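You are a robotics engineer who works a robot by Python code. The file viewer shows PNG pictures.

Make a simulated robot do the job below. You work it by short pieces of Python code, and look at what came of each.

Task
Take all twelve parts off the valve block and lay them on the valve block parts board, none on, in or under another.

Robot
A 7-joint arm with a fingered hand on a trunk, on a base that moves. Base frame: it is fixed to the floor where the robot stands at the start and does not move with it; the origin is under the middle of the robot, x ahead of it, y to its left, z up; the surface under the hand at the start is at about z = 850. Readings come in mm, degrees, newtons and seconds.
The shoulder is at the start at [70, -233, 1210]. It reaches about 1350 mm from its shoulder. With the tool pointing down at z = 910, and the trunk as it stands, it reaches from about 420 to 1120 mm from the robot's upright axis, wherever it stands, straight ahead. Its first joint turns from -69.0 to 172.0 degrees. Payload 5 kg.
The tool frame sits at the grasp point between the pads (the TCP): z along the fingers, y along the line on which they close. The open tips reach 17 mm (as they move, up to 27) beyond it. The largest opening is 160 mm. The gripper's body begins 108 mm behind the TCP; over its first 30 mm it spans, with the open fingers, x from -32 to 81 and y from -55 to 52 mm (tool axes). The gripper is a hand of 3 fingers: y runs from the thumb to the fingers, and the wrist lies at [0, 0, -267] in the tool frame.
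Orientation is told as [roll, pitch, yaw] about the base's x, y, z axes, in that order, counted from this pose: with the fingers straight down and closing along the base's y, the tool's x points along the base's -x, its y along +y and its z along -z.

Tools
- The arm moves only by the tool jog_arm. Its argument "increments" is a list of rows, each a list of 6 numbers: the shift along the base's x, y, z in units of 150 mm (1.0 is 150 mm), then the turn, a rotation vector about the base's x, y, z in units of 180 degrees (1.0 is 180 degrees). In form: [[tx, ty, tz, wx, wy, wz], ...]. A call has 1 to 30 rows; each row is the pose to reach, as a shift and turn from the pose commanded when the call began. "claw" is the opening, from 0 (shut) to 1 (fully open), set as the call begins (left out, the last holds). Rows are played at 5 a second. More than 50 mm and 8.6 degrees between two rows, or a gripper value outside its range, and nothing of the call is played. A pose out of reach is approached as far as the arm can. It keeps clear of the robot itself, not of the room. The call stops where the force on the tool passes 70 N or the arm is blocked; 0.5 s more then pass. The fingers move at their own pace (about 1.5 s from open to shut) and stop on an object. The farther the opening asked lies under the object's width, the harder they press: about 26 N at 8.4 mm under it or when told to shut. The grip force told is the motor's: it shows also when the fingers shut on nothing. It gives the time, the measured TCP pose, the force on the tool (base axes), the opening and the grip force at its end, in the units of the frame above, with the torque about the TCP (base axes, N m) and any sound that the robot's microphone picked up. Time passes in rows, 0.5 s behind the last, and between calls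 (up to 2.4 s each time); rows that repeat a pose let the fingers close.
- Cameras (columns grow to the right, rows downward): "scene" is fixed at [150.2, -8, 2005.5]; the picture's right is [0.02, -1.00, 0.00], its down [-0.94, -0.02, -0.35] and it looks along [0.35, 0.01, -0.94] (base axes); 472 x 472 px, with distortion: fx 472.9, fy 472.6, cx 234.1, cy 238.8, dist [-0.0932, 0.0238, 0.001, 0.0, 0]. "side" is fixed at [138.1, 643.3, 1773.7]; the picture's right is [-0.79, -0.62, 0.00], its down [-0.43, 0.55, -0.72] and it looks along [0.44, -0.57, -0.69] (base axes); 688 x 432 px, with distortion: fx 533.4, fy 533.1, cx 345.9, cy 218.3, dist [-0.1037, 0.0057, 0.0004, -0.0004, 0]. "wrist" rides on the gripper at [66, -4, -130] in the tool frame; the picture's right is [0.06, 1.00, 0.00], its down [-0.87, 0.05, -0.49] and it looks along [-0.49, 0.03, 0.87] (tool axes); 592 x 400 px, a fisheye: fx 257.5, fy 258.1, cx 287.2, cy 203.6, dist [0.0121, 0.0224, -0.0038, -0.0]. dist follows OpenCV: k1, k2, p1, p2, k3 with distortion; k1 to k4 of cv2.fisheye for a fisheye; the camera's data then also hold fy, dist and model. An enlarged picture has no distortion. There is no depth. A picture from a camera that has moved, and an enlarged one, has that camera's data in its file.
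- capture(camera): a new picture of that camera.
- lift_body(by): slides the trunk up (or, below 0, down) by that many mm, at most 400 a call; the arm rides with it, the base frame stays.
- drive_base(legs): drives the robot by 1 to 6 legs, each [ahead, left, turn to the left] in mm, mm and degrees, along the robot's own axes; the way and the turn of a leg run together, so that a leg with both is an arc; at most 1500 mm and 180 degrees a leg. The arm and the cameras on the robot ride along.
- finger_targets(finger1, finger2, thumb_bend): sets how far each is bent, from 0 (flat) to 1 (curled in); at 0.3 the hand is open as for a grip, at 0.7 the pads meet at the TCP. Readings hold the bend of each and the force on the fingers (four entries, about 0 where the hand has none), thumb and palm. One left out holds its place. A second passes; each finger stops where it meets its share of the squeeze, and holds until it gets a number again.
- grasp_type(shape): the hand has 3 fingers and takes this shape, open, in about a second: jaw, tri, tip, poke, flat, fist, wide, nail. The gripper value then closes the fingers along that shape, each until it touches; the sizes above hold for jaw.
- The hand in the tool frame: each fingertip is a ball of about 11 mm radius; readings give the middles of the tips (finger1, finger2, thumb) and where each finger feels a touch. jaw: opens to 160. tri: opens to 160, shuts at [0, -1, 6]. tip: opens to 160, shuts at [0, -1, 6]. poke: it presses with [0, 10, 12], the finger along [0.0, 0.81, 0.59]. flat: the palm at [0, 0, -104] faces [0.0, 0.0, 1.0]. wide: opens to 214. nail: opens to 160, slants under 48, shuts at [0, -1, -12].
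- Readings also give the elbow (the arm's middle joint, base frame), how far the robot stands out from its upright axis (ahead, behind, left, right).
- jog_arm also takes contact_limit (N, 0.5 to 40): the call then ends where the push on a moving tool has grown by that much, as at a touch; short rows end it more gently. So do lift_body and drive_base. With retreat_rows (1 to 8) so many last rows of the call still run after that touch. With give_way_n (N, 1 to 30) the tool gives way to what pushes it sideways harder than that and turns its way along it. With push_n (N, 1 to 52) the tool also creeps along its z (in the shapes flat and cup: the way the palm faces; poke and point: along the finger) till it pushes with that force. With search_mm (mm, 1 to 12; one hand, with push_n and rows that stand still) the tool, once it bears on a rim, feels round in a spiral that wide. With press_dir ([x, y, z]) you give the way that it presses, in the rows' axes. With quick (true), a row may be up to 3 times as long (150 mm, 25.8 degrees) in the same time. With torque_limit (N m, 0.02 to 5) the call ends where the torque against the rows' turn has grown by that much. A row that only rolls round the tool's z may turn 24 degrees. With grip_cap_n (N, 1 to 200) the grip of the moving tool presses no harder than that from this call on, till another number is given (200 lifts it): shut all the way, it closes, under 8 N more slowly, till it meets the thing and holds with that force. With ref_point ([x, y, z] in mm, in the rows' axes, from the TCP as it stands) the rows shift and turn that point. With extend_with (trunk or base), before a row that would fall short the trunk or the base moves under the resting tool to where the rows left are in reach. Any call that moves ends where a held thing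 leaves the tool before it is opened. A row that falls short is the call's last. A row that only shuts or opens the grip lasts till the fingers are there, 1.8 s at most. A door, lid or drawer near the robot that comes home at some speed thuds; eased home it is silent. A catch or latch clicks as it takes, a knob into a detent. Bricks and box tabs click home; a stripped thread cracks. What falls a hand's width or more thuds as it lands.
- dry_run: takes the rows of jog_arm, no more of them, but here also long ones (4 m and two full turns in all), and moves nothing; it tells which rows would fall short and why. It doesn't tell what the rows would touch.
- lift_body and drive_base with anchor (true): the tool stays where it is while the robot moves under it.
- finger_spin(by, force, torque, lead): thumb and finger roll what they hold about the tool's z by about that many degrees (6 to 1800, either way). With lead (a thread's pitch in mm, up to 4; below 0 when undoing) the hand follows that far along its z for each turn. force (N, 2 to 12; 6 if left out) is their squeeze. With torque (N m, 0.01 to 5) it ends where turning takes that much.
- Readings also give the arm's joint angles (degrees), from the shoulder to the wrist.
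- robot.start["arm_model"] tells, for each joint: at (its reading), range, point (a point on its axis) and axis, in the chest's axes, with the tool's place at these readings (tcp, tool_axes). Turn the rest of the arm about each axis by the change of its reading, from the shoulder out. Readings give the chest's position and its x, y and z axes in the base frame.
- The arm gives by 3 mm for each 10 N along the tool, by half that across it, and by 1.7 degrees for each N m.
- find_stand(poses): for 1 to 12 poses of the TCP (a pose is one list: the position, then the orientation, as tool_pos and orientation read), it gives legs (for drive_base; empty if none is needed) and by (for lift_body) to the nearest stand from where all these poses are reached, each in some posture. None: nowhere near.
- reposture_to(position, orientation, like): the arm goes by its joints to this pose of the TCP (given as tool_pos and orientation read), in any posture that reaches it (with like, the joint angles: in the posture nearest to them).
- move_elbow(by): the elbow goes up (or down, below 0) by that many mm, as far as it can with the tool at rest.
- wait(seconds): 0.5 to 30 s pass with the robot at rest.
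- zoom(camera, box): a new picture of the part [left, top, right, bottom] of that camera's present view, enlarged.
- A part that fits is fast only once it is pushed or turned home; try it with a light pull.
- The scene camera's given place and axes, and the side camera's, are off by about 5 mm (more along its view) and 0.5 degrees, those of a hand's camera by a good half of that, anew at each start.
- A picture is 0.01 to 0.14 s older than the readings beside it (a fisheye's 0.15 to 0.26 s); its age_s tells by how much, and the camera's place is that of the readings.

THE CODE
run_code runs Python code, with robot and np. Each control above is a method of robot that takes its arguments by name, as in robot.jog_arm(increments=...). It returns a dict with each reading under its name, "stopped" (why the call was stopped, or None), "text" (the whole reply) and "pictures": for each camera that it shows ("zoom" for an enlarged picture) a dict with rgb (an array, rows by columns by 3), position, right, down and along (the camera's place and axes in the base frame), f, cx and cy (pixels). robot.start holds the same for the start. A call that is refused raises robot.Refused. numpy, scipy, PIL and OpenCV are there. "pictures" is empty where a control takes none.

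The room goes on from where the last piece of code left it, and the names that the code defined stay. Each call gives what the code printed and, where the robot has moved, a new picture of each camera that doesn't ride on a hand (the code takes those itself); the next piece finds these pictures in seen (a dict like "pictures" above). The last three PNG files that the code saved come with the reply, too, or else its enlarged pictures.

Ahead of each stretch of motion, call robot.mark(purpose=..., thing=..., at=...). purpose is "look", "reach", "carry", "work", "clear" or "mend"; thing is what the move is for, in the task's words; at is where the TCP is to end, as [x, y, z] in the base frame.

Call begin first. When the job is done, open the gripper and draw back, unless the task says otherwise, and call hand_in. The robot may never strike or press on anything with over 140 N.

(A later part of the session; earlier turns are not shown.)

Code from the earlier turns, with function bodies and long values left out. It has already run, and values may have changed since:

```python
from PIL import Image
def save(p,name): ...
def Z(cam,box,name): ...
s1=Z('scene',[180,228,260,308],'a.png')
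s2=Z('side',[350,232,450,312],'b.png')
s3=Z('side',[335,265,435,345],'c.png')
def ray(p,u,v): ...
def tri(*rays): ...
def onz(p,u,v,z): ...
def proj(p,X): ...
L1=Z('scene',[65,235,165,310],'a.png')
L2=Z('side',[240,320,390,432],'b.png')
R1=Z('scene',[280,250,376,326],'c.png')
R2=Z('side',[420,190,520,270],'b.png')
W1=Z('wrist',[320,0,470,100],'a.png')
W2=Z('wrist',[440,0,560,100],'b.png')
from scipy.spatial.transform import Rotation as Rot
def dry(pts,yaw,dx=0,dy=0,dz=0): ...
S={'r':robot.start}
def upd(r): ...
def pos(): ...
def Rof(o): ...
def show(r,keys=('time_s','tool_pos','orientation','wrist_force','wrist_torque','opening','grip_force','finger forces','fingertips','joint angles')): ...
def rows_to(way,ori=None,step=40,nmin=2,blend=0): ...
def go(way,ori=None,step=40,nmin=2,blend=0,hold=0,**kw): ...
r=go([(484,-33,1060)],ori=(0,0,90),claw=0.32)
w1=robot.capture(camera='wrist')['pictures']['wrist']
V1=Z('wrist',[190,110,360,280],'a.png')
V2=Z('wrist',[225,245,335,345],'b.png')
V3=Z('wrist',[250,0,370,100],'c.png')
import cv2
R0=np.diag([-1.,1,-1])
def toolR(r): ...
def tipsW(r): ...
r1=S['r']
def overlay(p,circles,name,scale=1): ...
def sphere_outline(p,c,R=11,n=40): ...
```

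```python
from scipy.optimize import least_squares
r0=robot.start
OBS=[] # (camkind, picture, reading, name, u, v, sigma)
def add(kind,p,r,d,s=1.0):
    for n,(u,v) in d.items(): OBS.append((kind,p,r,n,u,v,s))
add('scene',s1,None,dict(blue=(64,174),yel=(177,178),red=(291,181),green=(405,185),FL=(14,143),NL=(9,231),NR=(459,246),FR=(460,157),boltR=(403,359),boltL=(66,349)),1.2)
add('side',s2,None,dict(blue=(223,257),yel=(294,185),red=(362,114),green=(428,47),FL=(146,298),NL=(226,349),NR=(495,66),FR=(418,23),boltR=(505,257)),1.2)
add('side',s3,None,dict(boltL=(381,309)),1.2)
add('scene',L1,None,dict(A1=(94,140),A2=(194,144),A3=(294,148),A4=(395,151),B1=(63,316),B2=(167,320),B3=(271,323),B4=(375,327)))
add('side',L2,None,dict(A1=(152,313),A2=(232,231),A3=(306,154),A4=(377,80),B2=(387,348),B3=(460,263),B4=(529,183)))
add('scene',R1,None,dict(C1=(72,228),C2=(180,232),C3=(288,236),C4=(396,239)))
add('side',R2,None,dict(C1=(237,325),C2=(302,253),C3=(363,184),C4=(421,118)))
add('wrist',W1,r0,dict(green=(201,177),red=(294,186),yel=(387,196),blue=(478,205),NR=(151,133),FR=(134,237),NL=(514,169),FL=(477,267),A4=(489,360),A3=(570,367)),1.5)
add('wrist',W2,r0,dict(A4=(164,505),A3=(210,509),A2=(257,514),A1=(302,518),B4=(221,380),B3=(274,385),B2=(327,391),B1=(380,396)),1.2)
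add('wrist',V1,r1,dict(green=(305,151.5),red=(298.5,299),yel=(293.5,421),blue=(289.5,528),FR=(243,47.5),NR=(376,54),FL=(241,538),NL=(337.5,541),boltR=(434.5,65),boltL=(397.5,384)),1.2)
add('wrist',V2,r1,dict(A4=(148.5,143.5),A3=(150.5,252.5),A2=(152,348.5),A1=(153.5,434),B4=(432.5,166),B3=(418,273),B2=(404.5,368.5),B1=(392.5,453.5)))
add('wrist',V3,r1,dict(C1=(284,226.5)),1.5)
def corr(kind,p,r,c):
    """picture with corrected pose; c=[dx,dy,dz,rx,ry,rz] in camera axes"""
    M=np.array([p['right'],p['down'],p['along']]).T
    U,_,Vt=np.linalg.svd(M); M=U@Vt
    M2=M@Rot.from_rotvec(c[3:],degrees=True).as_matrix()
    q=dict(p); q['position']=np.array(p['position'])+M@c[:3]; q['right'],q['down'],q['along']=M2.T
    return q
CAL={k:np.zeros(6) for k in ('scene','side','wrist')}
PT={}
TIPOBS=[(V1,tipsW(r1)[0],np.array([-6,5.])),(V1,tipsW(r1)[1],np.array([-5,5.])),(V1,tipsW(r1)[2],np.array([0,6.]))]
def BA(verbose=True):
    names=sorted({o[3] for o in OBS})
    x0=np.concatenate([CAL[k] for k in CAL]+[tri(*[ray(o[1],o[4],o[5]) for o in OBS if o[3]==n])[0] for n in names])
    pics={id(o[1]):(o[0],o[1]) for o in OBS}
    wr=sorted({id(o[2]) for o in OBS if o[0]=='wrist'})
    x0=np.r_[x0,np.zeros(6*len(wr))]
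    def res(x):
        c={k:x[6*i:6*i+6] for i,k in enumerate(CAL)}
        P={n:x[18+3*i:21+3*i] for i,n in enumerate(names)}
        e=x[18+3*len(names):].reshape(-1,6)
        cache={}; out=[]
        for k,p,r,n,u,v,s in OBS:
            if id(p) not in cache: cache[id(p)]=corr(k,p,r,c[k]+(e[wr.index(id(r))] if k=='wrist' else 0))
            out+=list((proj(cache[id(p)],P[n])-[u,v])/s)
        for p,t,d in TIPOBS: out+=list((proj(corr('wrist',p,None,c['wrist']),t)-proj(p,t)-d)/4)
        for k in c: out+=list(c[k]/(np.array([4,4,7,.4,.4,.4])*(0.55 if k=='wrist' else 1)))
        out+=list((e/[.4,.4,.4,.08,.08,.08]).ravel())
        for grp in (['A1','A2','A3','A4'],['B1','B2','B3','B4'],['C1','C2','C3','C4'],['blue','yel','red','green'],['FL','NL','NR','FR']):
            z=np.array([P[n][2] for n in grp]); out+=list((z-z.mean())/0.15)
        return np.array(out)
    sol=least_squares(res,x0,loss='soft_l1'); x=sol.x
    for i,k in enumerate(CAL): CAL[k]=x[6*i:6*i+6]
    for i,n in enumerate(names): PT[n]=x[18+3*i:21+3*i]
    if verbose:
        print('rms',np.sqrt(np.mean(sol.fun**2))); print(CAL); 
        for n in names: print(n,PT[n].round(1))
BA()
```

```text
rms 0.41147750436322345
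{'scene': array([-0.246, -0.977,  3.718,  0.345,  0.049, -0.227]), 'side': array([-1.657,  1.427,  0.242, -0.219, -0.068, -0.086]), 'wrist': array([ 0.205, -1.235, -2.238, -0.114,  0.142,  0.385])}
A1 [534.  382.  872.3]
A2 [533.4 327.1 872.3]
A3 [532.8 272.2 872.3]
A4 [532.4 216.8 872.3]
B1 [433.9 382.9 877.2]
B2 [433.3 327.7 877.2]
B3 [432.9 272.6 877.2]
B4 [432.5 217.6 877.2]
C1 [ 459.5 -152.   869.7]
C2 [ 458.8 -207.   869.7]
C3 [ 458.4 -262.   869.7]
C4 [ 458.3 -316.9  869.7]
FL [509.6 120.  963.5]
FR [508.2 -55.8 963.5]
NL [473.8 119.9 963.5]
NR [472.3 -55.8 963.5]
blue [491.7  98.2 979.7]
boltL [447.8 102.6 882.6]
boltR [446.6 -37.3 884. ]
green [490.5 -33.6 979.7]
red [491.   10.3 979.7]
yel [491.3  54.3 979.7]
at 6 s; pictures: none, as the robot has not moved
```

```python
robot.mark(purpose='reach',thing='plug at the green mark',at=[492.5,-33.4,981])
r=go([(492.5,-33.4,1010),(492.5,-33.4,981)],ori=(0,0,90),step=22,blend=12,claw=0.27); show(r)
def WZ(box,name=None):
    p=robot.zoom(camera='wrist',box=box)['pictures']['zoom']
    if name: save(p,name)
    return p
def C(p,kind='wrist'): return corr(kind,p,None,CAL[kind])
def circ(c,R,n=48): return [np.array(c)+[R*np.cos(t),R*np.sin(t),0] for t in np.linspace(0,2*np.pi,n,endpoint=False)]
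V4=WZ([205,110,385,290]); r2=r
overlay(C(V4),[(circ(PT['green']-[0,0,1],10),(255,0,0)),(circ(PT['red']-[0,0,1],12),(255,0,0)),(circ(PT['yel']-[0,0,1],9),(255,0,0))]+[(sphere_outline(C(V4),t),(0,255,0)) for t in tipsW(r)],'a.png',2)
p=Z('side',[385,205,455,275],'b.png')
```

```text
stopped: None
{'time_s': 7.5, 'tool_pos': [492.5, -33.1, 982.0], 'orientation': [0.2, -0.1, 90.3], 'wrist_force': [-0.3, 0.1, 0.9], 'wrist_torque': [0.0, 0.03, 0.01], 'opening': 42.0, 'grip_force': 0.1, 'finger forces': [0.0, 0.0, 0.0, 0.0, 0.0, 0.0], 'fingertips': [[15.8, 32.2, 6.7], [-15.8, 31.7, 7.3], [-0.4, -33.9, 5.5]], 'joint angles': [129.4, 21.2, -121.3, 123.1, -57.6, 22.6, 7.9]}
at 7 s; pictures: scene, side, a.png, b.png
```

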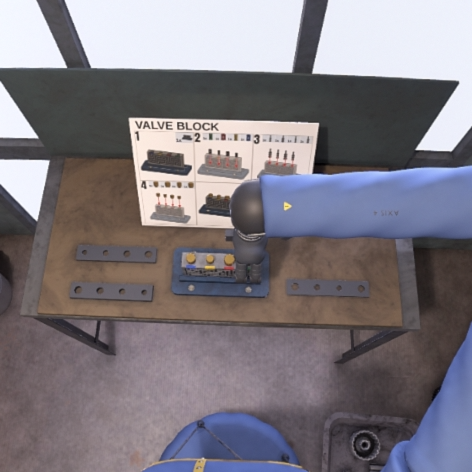

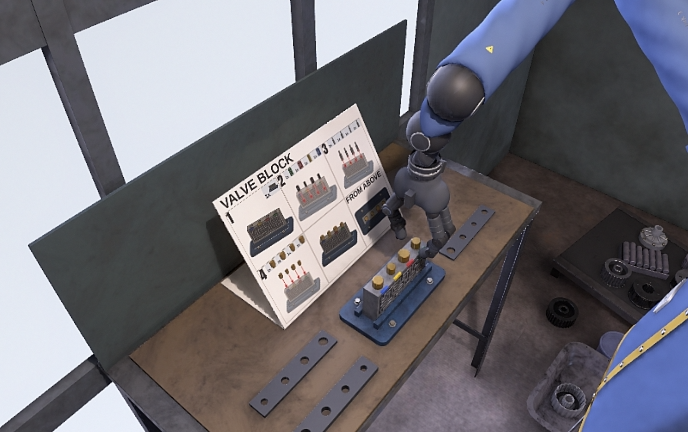

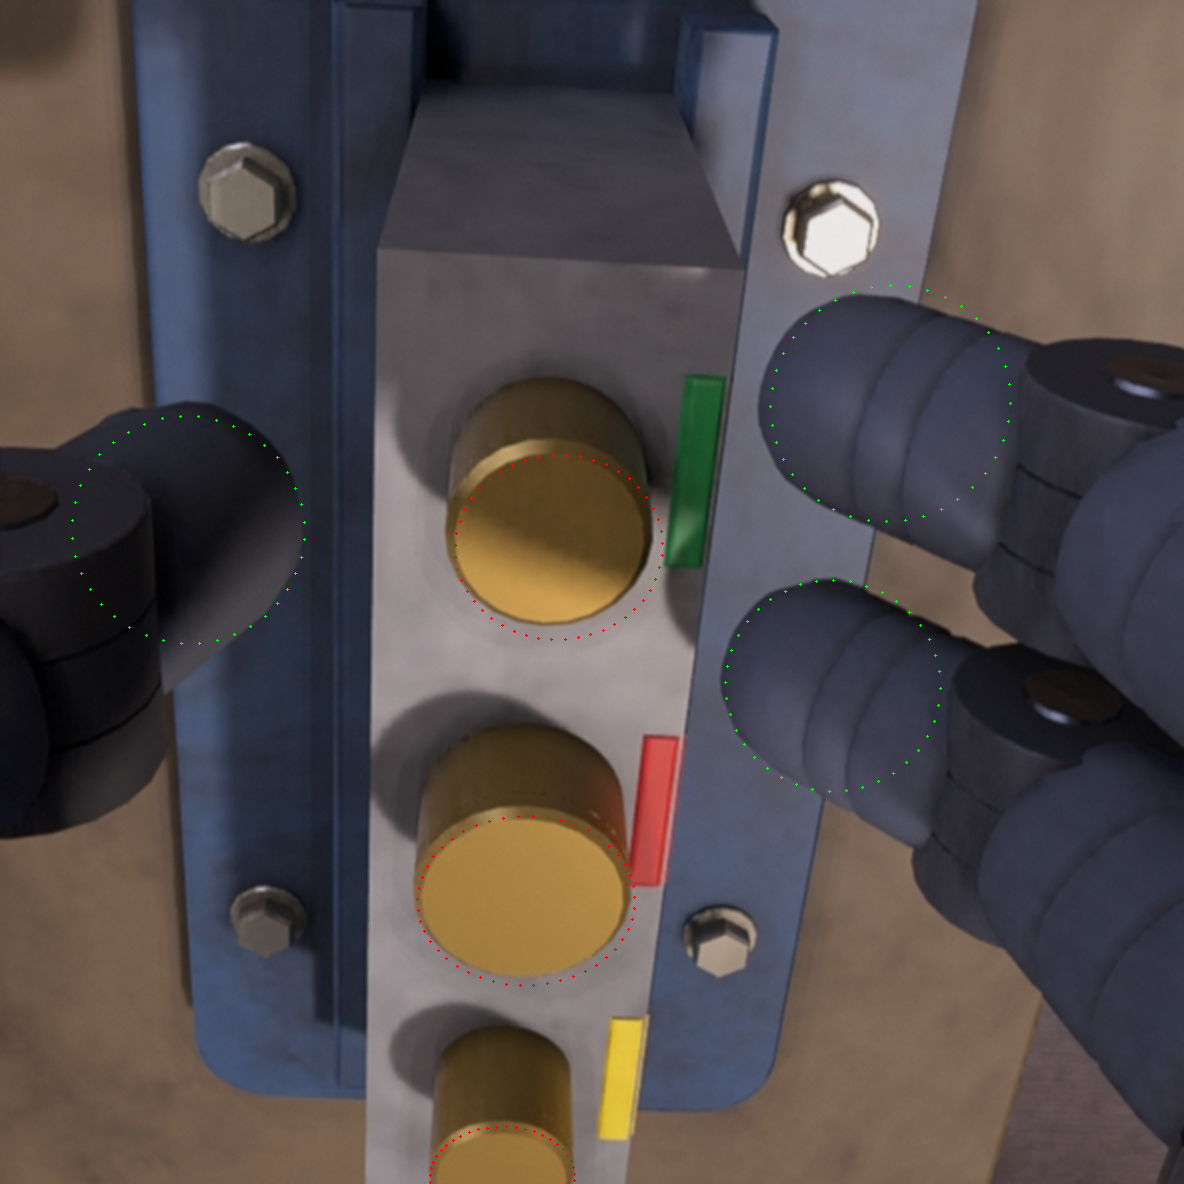

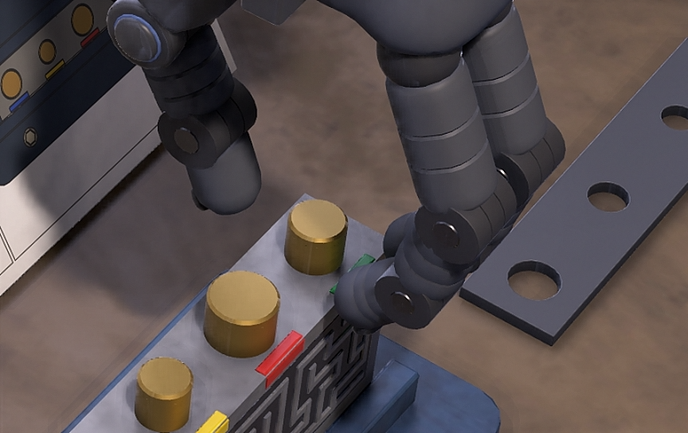

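```python
add('wrist',V4,r2,dict(green=(274.5,268),red=(262,448),FR=(189,124.5),NR=(371.5,134),boltR=(417,117),boltL=(360,474.5)),1.2)
TIPOBS+= [(V4,tipsW(r2)[i],proj(C(V4),tipsW(r2)[i])-proj(V4,tipsW(r2)[i])+np.array(d)) for i,d in enumerate([(-5,2),(-1,0),(0,-4)])]
BA()
overlay(C(p,'side'),[(sphere_outline(C(p,'side'),t),(0,255,0)) for t in tipsW(r2)]+[(circ(PT['green']-[0,0,1],10),(255,0,0))],'a.png',2)
```

```text
rms 0.5070875679196835
{'scene': array([-0.604, -0.891,  4.497,  0.357,  0.103, -0.322]), 'side': array([-0.701,  1.455,  1.643, -0.212, -0.109, -0.163]), 'wrist': array([ 0.476, -1.097, -2.089, -0.118,  0.096,  0.29 ])}
A1 [533.8 381.  871.8]
A2 [533.2 326.1 871.8]
A3 [532.8 271.3 871.8]
A4 [532.5 215.9 871.8]
B1 [433.7 381.7 876.6]
B2 [433.3 326.6 876.6]
B3 [432.9 271.6 876.6]
B4 [432.6 216.6 876.6]
C1 [ 460.1 -152.9  869.3]
C2 [ 459.5 -208.   869.3]
C3 [ 459.2 -262.9  869.3]
C4 [ 459.2 -317.9  869.3]
FL [509.6 119.2 963.2]
FR [508.7 -56.4 963.2]
NL [473.9 119.1 963.1]
NR [472.9 -56.6 963.1]
blue [491.9  97.5 979.5]
boltL [447.8 101.7 882.5]
boltR [447.1 -38.5 883.3]
green [490.9 -34.3 979.5]
red [491.1   9.7 979.5]
yel [491.5  53.6 979.4]
at 7 s; pictures: a.png
```

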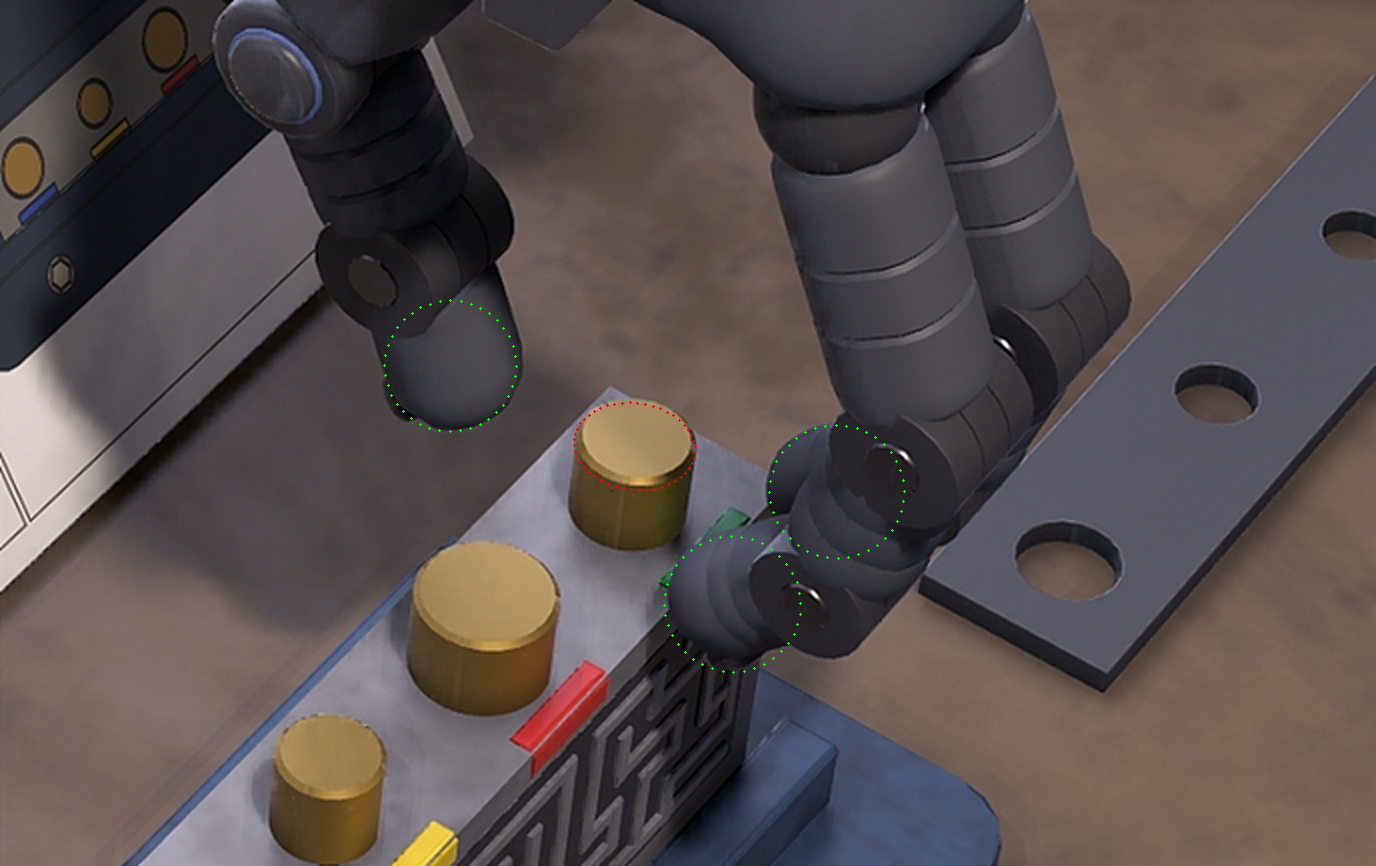

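```python
robot.mark(purpose='reach',thing='plug at the green mark',at=[493,-34.3,980.8])
r=go([(493,-34.3,980.8)],ori=(0,0,90),nmin=1,hold=3,claw=0.0); show(r); print(r['text'])
V=WZ([205,110,385,290],'a.png'); p=Z('side',[385,205,455,275],'b.png')
```

```text
stopped: None
{'time_s': 8.8, 'tool_pos': [492.7, -33.6, 979.3], 'orientation': [-0.2, -0.2, 89.8], 'wrist_force': [-1.8, 0.9, 0.6], 'wrist_torque': [0.06, 0.05, -0.04], 'opening': 16.1, 'grip_force': 15.2, 'finger forces': [1.5, 1.5, 0.0, 0.1, 2.2, 0.0], 'fingertips': [[15.2, 23.1, 6.6], [-14.6, 23.6, 6.3], [-0.2, -18.4, 4.6]], 'joint angles': [129.3, 21.4, -121.4, 123.3, -57.6, 21.9, 8.4]}
time_s: 8.8
tool_pos: [492.7, -33.6, 979.3]
orientation: [-0.2, -0.2, 89.8]
wrist_force: [-1.8, 0.9, 0.6]
mean force: [-0.95, -0.08, 0.0]
wrist_torque: [0.06, 0.05, -0.04]
opening: 16.1
grip_force: 15.2
shape: jaw
bend: [0.64, 0.64, 0.68]
finger forces: [1.5, 1.5, 0.0, 0.1, 2.2, 0.0]
fingertips: [[15.2, 23.1, 6.6], [-14.6, 23.6, 6.3], [-0.2, -18.4, 4.6]]
touch: [[16.2, 21.2, 18.7], [-11.2, 20.7, 19.0], [1.0, -7.1, 4.7]]
joint angles: [129.3, 21.4, -121.4, 123.3, -57.6, 21.9, 8.4]
elbow: [382.1, -408.0, 1531.6]
joints allow a turn about the tool's z of: [160.0, -180.0]
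trunk travel left (down, up): [-600.0, 340.0]
robot x, y, heading: [-114.3, -1.1, -0.0]
stands out: [679.0, 280.0, 280.0, 502.0]
chest position: [-107.2, -3.8, 1209.3]
chest axes: [[1.0, 0.0001, -0.0041], [-0.0001, 1.0, 0.0026], [0.0041, -0.0026, 1.0]]
at 9 s; pictures: scene, side, a.png, b.png
```

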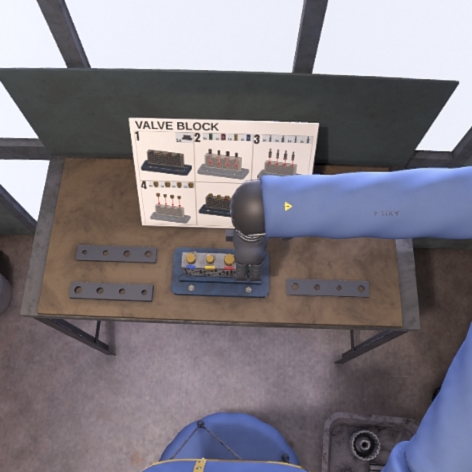

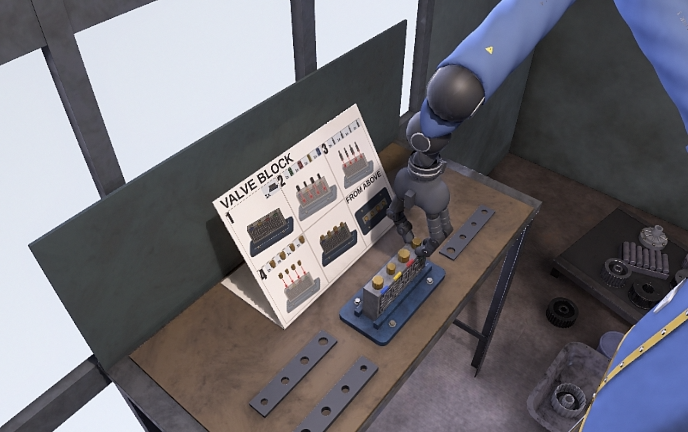

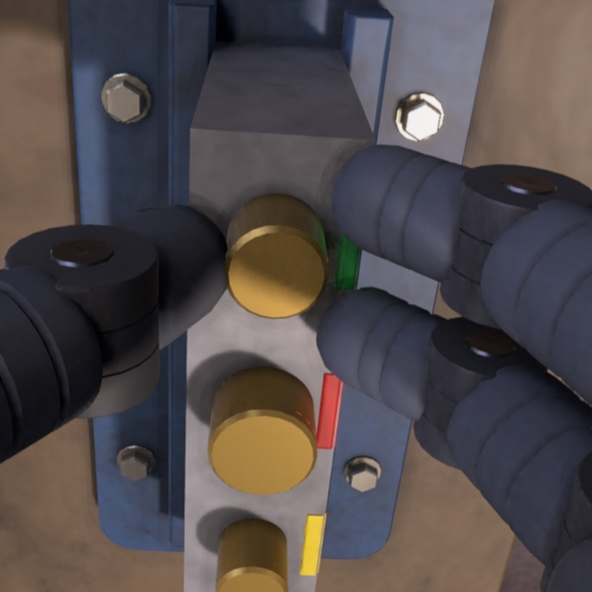

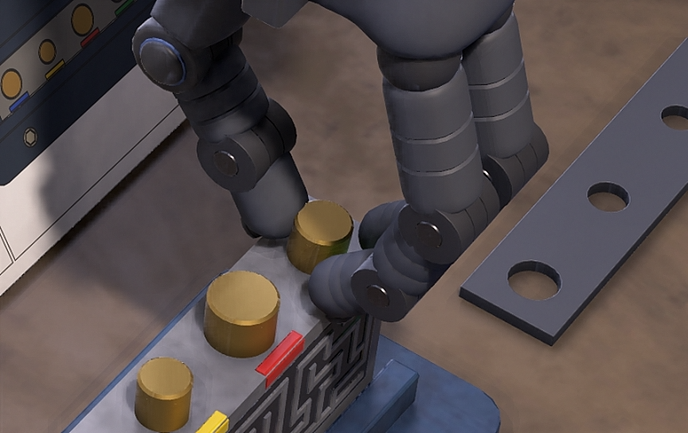

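```python
def jog(rows,**kw):
    return upd(robot.jog_arm(increments=[[float(v)/150 for v in r[:3]]+[float(v)/180 for v in (list(r[3:])+[0,0,0])[:3]] for r in rows],**kw))
KEYS=('time_s','tool_pos','orientation','wrist_force','mean force','wrist_torque','opening','grip_force','finger forces','fingertips','touch')
robot.mark(purpose='mend',thing='plug at the green mark',at=[493,-34,982.4])
r=jog([(0,-0.3,1.5),(0,-0.3,2.8),(0,-0.3,2.8),(0,-0.3,2.8)],claw=0.0); show(r,KEYS)
V=WZ([205,110,385,290],'a.png'); p=Z('side',[385,205,455,275],'b.png')
```

```text
stopped: None
{'time_s': 10.3, 'tool_pos': [493.1, -33.1, 979.0], 'orientation': [0.1, -0.2, 89.8], 'wrist_force': [-1.0, 2.1, -7.9], 'mean force': [-1.21, 1.4, -7.23], 'wrist_torque': [-0.01, 0.11, 0.02], 'opening': 17.0, 'grip_force': 26.3, 'finger forces': [10.1, 10.0, 0.1, 0.0, 19.1, 0.0], 'fingertips': [[14.8, 21.7, 7.2], [-14.6, 21.3, 6.4], [-0.4, -14.9, 3.8]], 'touch': [[15.9, 20.2, 18.9], [-13.5, 19.9, 18.3], [1.2, -6.7, 4.2]]}
at 11 s; pictures: scene, side, a.png, b.png
```

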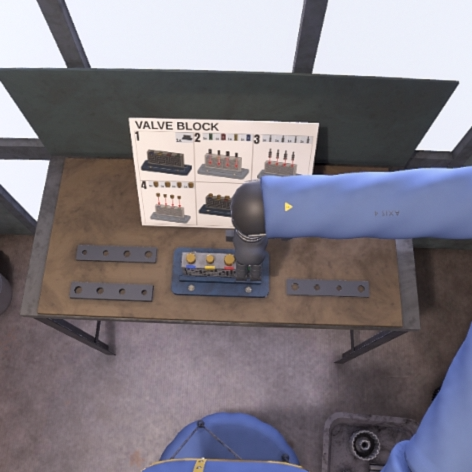

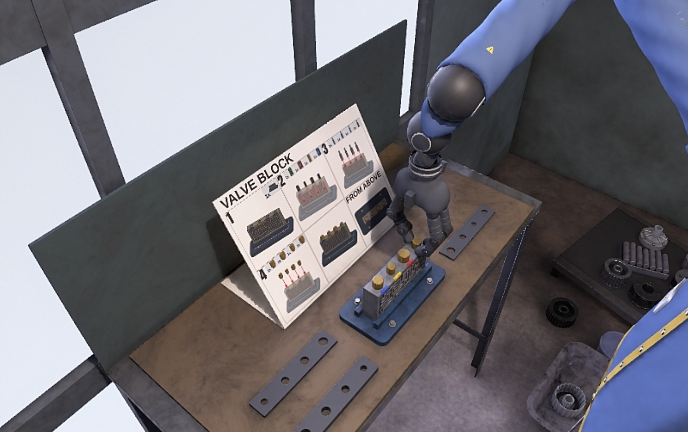

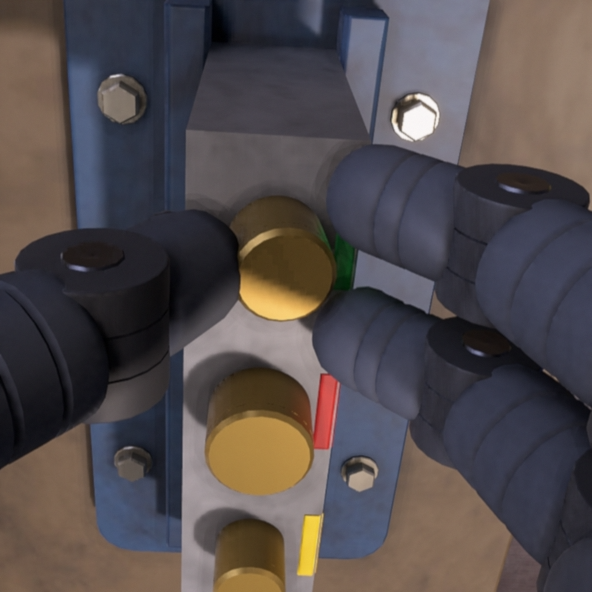

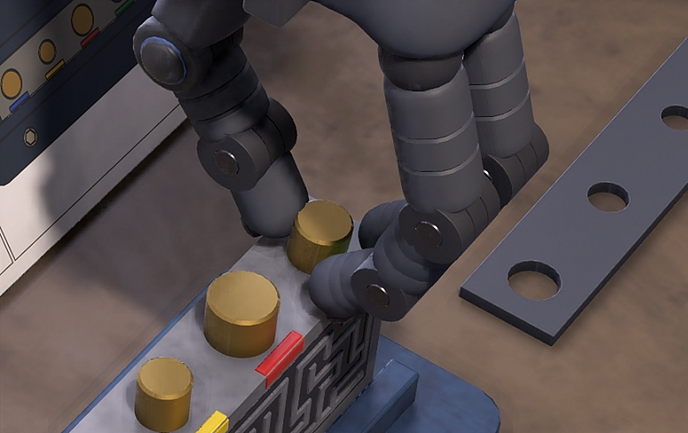

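```python
robot.mark(purpose='mend',thing='plug at the green mark',at=[493,-34,983])
r=jog([(0,-0.4,0),(0,-0.4,0.4)],claw=0.17); show(r,KEYS)
V=WZ([205,110,385,290],'a.png'); p=Z('side',[385,205,455,275],'b.png')
```

```text
stopped: None
{'time_s': 12.8, 'tool_pos': [492.9, -33.9, 983.0], 'orientation': [-0.3, 0.1, 89.9], 'wrist_force': [0.3, 0.3, 0.1], 'mean force': None, 'wrist_torque': [-0.01, 0.0, -0.03], 'opening': 25.4, 'grip_force': 0.1, 'finger forces': [0.0, 0.0, 0.1, 0.0, 0.0, 0.1], 'fingertips': [[14.5, 25.1, 7.0], [-14.4, 24.1, 7.5], [0.1, -19.6, 3.6]], 'touch': None}
at 13 s; pictures: scene, side, a.png, b.png
```

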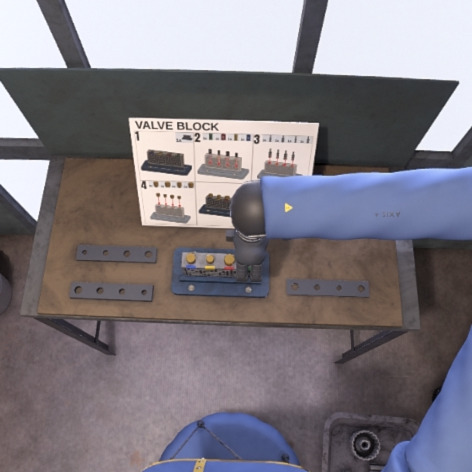

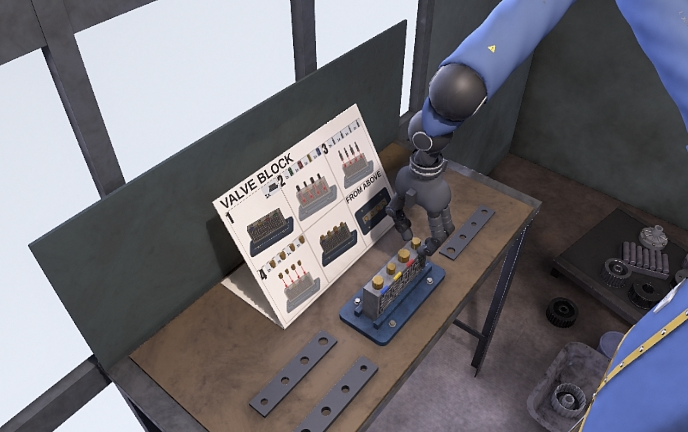

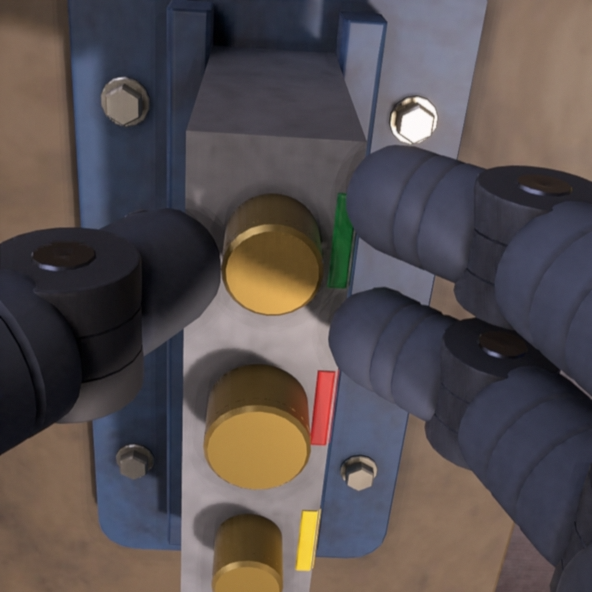

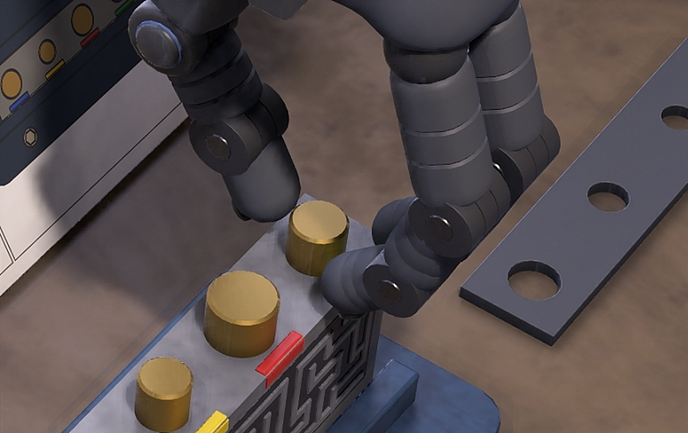

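```python
robot.mark(purpose='reach',thing='plug at the green mark',at=[493.5,-34.2,982.3])
r=jog([(0.3,-0.2,-0.2,0,2,0),(0.5,-0.3,-0.6,0,4,0)]); show(r,KEYS)
r=jog([(0,0,0)],claw=0.0,grip_cap_n=12); show(r,KEYS)
V=WZ([205,110,385,290],'a.png'); p=Z('side',[385,205,455,275],'b.png')
```

```text
stopped: None
{'time_s': 13.7, 'tool_pos': [492.5, -34.3, 982.9], 'orientation': [3.6, 0.0, 89.9], 'wrist_force': [-0.3, 0.0, 0.7], 'mean force': None, 'wrist_torque': [0.0, 0.0, -0.01], 'opening': 26.8, 'grip_force': 0.1, 'finger forces': [0.0, 0.0, 0.0, 0.1, 0.0, 0.1], 'fingertips': [[15.1, 24.2, 7.0], [-14.4, 24.1, 7.5], [-0.4, -25.0, 5.1]], 'touch': None}
stopped: None
{'time_s': 15.0, 'tool_pos': [492.6, -34.3, 982.8], 'orientation': [3.6, 0.0, 89.9], 'wrist_force': [1.0, -0.4, -0.2], 'mean force': [0.21, -0.22, 0.16], 'wrist_torque': [0.01, -0.01, -0.02], 'opening': 8.6, 'grip_force': 11.9, 'finger forces': [4.1, 4.2, 0.0, 0.0, 9.1, 0.0], 'fingertips': [[14.8, 13.0, 5.9], [-15.3, 13.7, 5.4], [0.4, -15.5, 5.2]], 'touch': [[8.1, 8.6, 6.2], [-8.1, 9.0, 6.1], [0.7, -7.2, 5.8]]}
at 15 s; pictures: scene, side, a.png, b.png
```

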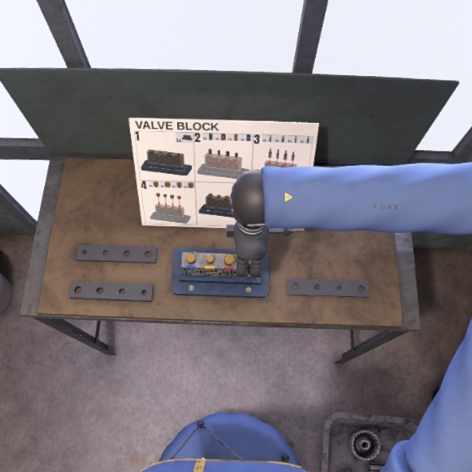

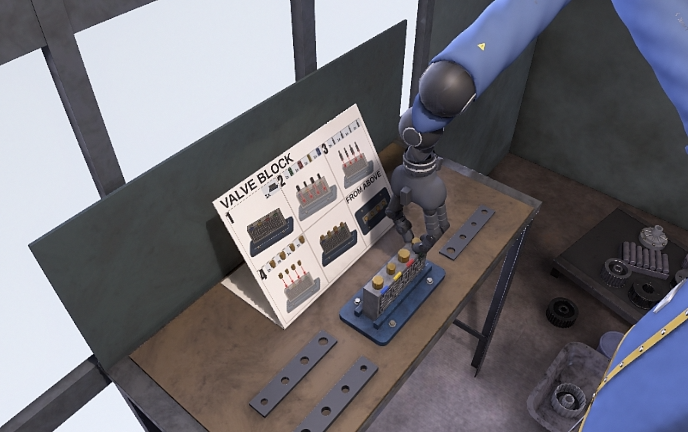

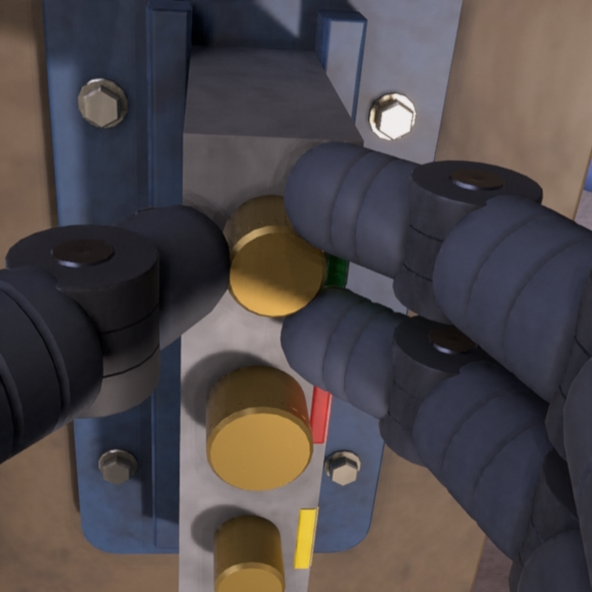

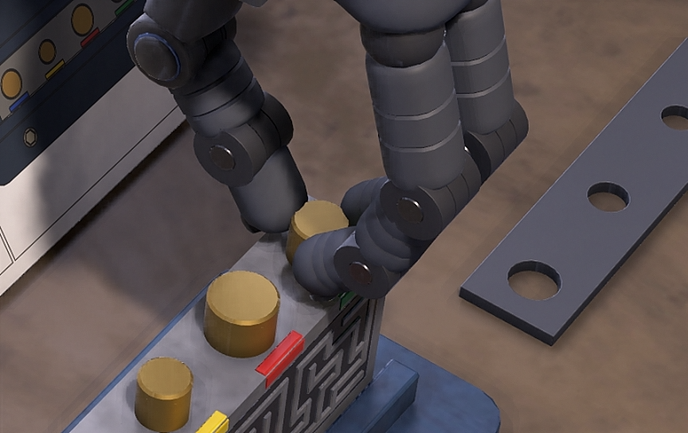

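```python
G={'green':dict(S['r'])}
robot.mark(purpose='carry',thing='plug at the green mark',at=[492.6,-34.3,1018])
r=jog([(0,0,z) for z in (3,7,12,17,23,29,35)],contact_limit=12); show(r,KEYS); print(r['text'])
V=WZ([205,110,385,290],'a.png'); p=Z('side',[385,205,455,275],'b.png')
```

```text
stopped: None
{'time_s': 17.0, 'tool_pos': [493.4, -33.3, 1019.0], 'orientation': [3.7, -0.1, 89.7], 'wrist_force': [-0.2, -0.4, 0.9], 'mean force': None, 'wrist_torque': [0.01, -0.01, 0.0], 'opening': 8.7, 'grip_force': 11.6, 'finger forces': [5.7, 6.0, 0.0, 0.0, 10.3, 0.1], 'fingertips': [[14.8, 13.0, 5.9], [-15.3, 13.7, 5.4], [-0.1, -15.2, 4.6]], 'touch': [[7.7, 7.2, 6.0], [-8.4, 10.0, 6.1], [0.1, -5.7, 7.2]]}
time_s: 17.0
tool_pos: [493.4, -33.3, 1019.0]
orientation: [3.7, -0.1, 89.7]
wrist_force: [-0.2, -0.4, 0.9]
wrist_torque: [0.01, -0.01, 0.0]
opening: 8.7
grip_force: 11.6
shape: jaw
bend: [0.69, 0.68, 0.68]
finger forces: [5.7, 6.0, 0.0, 0.0, 10.3, 0.1]
fingertips: [[14.8, 13.0, 5.9], [-15.3, 13.7, 5.4], [-0.1, -15.2, 4.6]]
touch: [[7.7, 7.2, 6.0], [-8.4, 10.0, 6.1], [0.1, -5.7, 7.2]]
joint angles: [131.5, 21.8, -120.2, 120.6, -59.3, 29.8, 6.0]
elbow: [369.2, -410.1, 1547.0]
joints allow a turn about the tool's z of: [170.0, -180.0]
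trunk travel left (down, up): [-599.0, 341.0]
robot x, y, heading: [-114.3, -1.1, -0.0]
stands out: [681.0, 280.0, 280.0, 506.0]
chest position: [-107.3, -4.0, 1209.5]
chest axes: [[1.0, 0.0001, -0.0041], [-0.0001, 1.0, 0.0028], [0.0041, -0.0028, 1.0]]
at 17 s; pictures: scene, side, a.png, b.png
```

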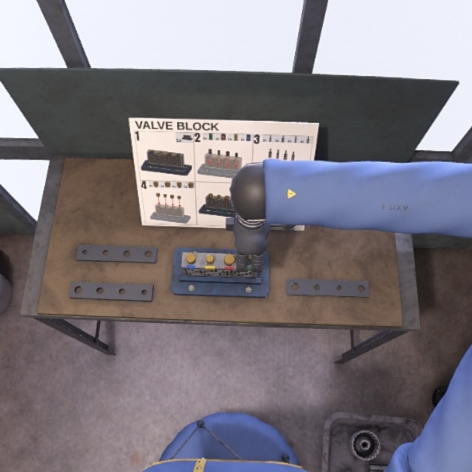

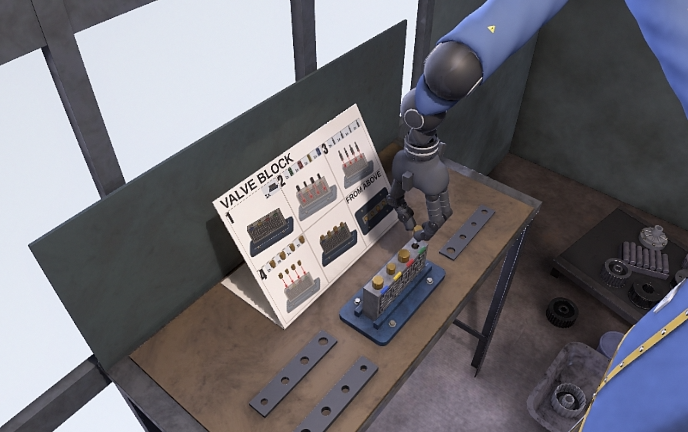

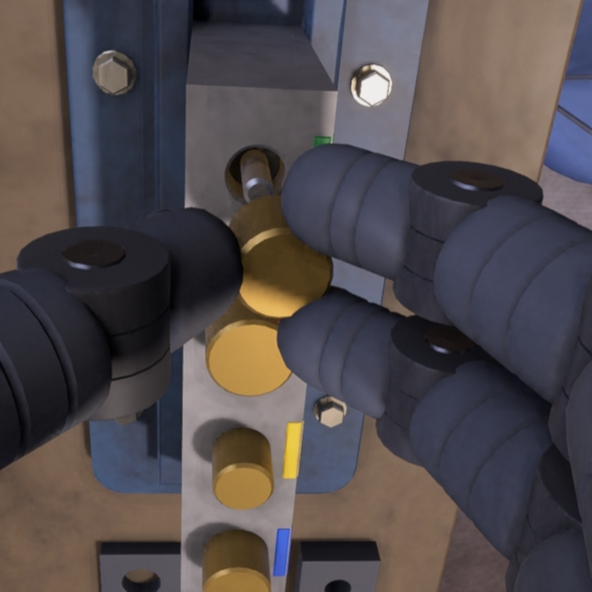

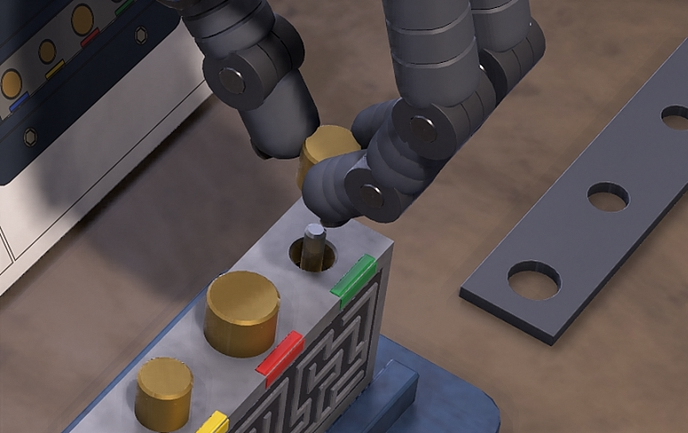

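```python
V=WZ([255,160,325,230],'a.png'); 
def basis(a):
    a=np.array(a,float)/np.linalg.norm(a); u=np.cross([0,1,0],a); u/=np.linalg.norm(u); return a,u,np.cross(a,u)
def circ3(c,a,R,n=48):
    a,u,v=basis(a); return [np.array(c)+R*(u*np.cos(t)+v*np.sin(t)) for t in np.linspace(0,2*np.pi,n,endpoint=False)]
top=np.array([490.0,-33.3,979.5+36.2])
overlay(C(V),[(circ3(top,(0,0,1),9),(255,0,0)),(circ3(top-[0,0,1],(0,0,1),10),(0,255,0)),(circ3(top-[0,0,16],(0,0,1),10),(0,255,255))],'a.png',1.5)
p=Z('side',[400,215,440,255],'b.png')
q=Z('scene',[225,235,275,285],'c.png')
```

```text
at 17 s; pictures: a.png, b.png, c.png
```

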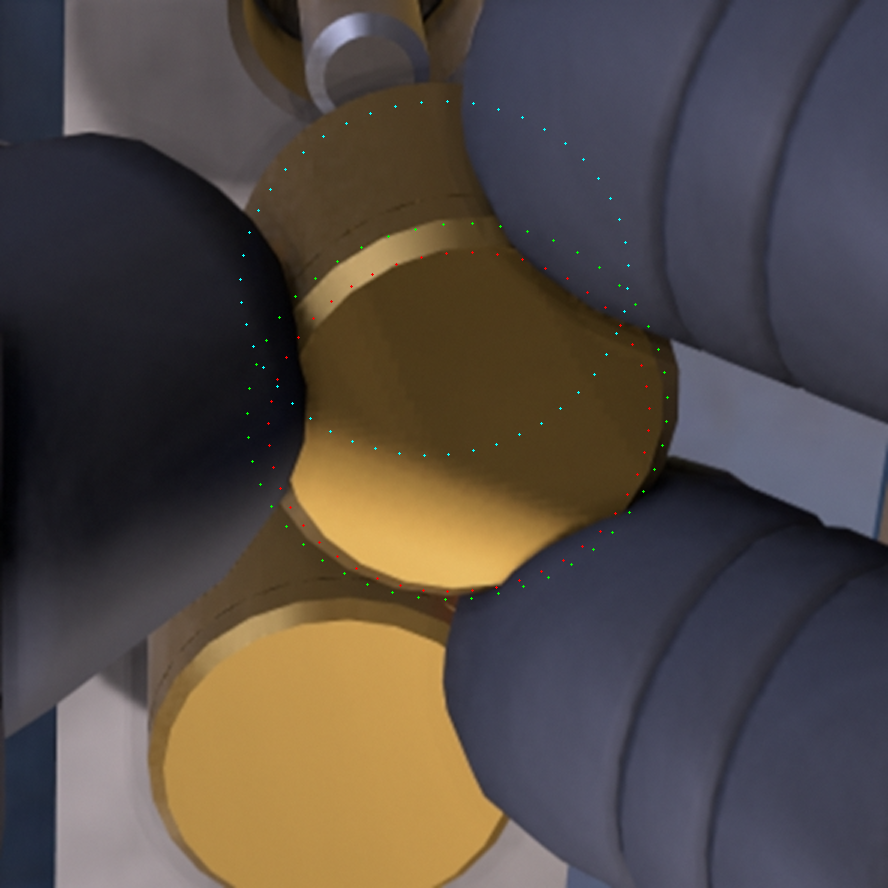

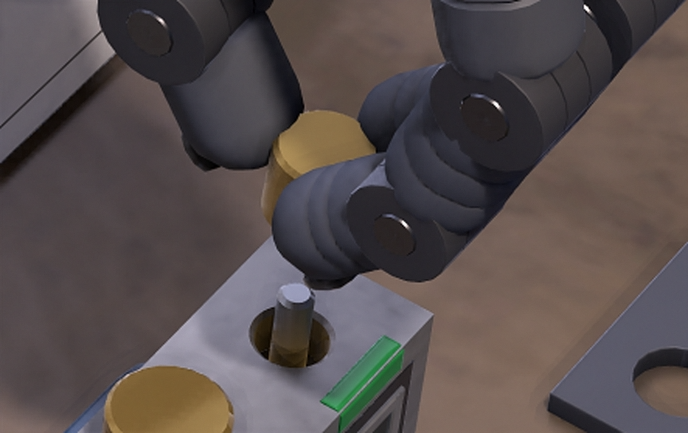

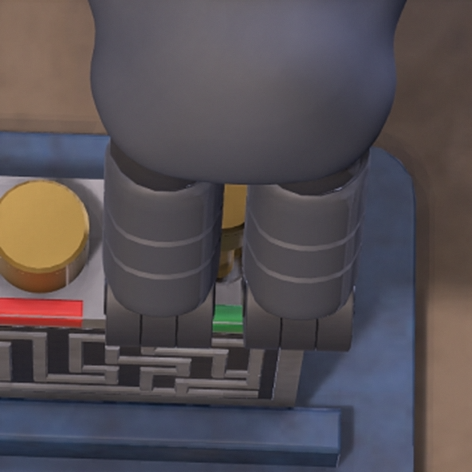

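```python
def cdist(p,c,a,R,uv):
    """distance (mm, in the circle's plane) of image points from a circle"""
    a=np.array(a,float)/np.linalg.norm(a); out=[]
    for u,v in uv:
        o,d=ray(p,u,v); X=o+d*((c-o)@a)/(d@a); out.append(np.linalg.norm(X-c)-R)
    return np.array(out)
def sc(pts,s): return [((u+.5)/s-.5,(v+.5)/s-.5) for u,v in pts]
def fit_plug(p,inner,outer,bottom,top0,R,h=16.,ch=1.0):
    def res(x):
        c=x[:3]; a=np.array([x[3],x[4],1.]); a/=np.linalg.norm(a)
        return np.r_[cdist(p,c,a,R-ch,inner)/.1,cdist(p,c-a*ch,a,R,outer)/.1,cdist(p,c-a*h,a,R,bottom)/.1,(c[2]-top0[2])/.5,x[3:]/.15]
    s=least_squares(res,np.r_[top0,0,0],loss='soft_l1'); return s.x[:3],np.degrees(s.x[3:]),np.sqrt(np.mean(s.fun**2))
inner=sc([(350,290),(400,263),(450,249),(495,247),(660,370),(660,430),(645,480),(480,586),(430,586),(380,572),(330,540),(293,488)],1.5)
outer=sc([(300,303),(350,260),(400,234),(450,220),(490,216),(677,370),(677,410),(668,455)],1.5)
bott=sc([(248,205),(280,160),(330,112),(380,92),(420,84),(460,83)],1.5)
for h in (16,17): print(fit_plug(C(V),inner,outer,bott,top,10,h))
# reference: red plug standing in V4
Image.fromarray(cv2.resize(np.asarray(V4['rgb']).astype('uint8')[170:330,200:360],None,fx=5.5,fy=5.5,interpolation=cv2.INTER_CUBIC)).save('a.png')
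```

```text
(array([ 489.634,  -34.553, 1017.592]), array([-2.891,  1.982]), np.float64(1.0320705953758378))
(array([ 489.514,  -34.082, 1016.705]), array([-2.65,  0.72]), np.float64(0.7152655868287667))
at 17 s; pictures: a.png
```

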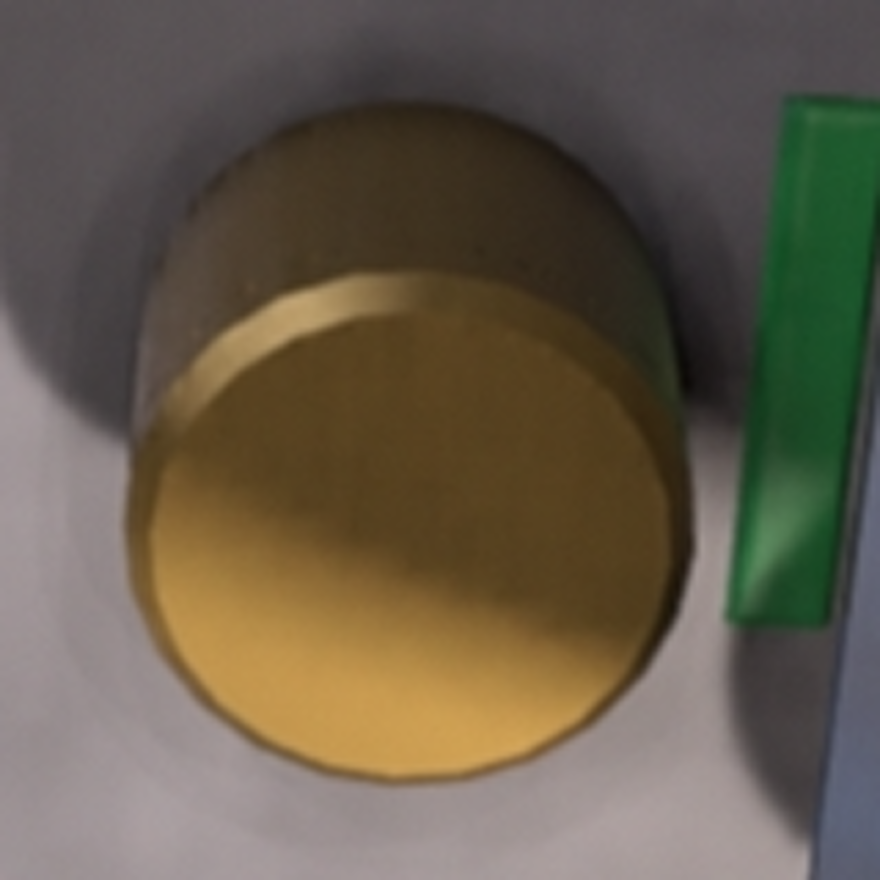

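```python
def in_tool(r,X): return toolR(r).T@(np.array(X)-np.array(r['tool_pos']))
def to_world(r,x): return np.array(r['tool_pos'])+toolR(r)@np.array(x)
a=np.array([-0.049,0.024,1]); a/=np.linalg.norm(a)
H={'top':in_tool(S['r'],[489.6,-34.3,1017.0]),'axis':toolR(S['r']).T@a}
print(H)
def tcp_for(X,ori,x_tool): return np.array(X)-Rof(ori).as_matrix()@R0@x_tool
ori=(6,0,90)
tip=H['top']-H['axis']*23
T=tcp_for(PT['C2']+[0,0,28],ori,tip); print(T)
robot.mark(purpose='carry',thing='plug from the green mark',at=list(map(float,T)))
r=go([(480,-110,1019),(T[0],T[1],975),T],ori=ori,step=38,blend=35); show(r,KEYS)
V=WZ([235,110,345,250]); 
overlay(C(V),[(circ(PT['C2'],8),(255,0,0)),(circ3(to_world(r,H['top']),toolR(r)@H['axis'],9),(0,255,0))],'a.png',1.5)
p=Z('side',[440,195,500,255],'b.png')
```

```text
{'top': array([1.023, 3.658, 2.239]), 'axis': array([-0.025,  0.113, -0.993])}
[ 463.205 -206.347  922.103]
stopped: None
{'time_s': 19.0, 'tool_pos': [462.3, -207.4, 921.8], 'orientation': [6.0, 0.3, 89.8], 'wrist_force': [0.5, 0.2, -0.1], 'mean force': None, 'wrist_torque': [-0.01, 0.03, -0.03], 'opening': 8.7, 'grip_force': 11.9, 'finger forces': [5.8, 6.1, 0.1, 0.1, 10.1, 0.0], 'fingertips': [[14.8, 13.0, 5.9], [-15.3, 13.7, 5.4], [-0.1, -15.2, 4.6]], 'touch': [[6.9, 7.9, 5.7], [-7.9, 9.5, 6.2], [0.6, -6.2, 4.8]]}
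at 19 s; pictures: scene, side, a.png, b.png
```

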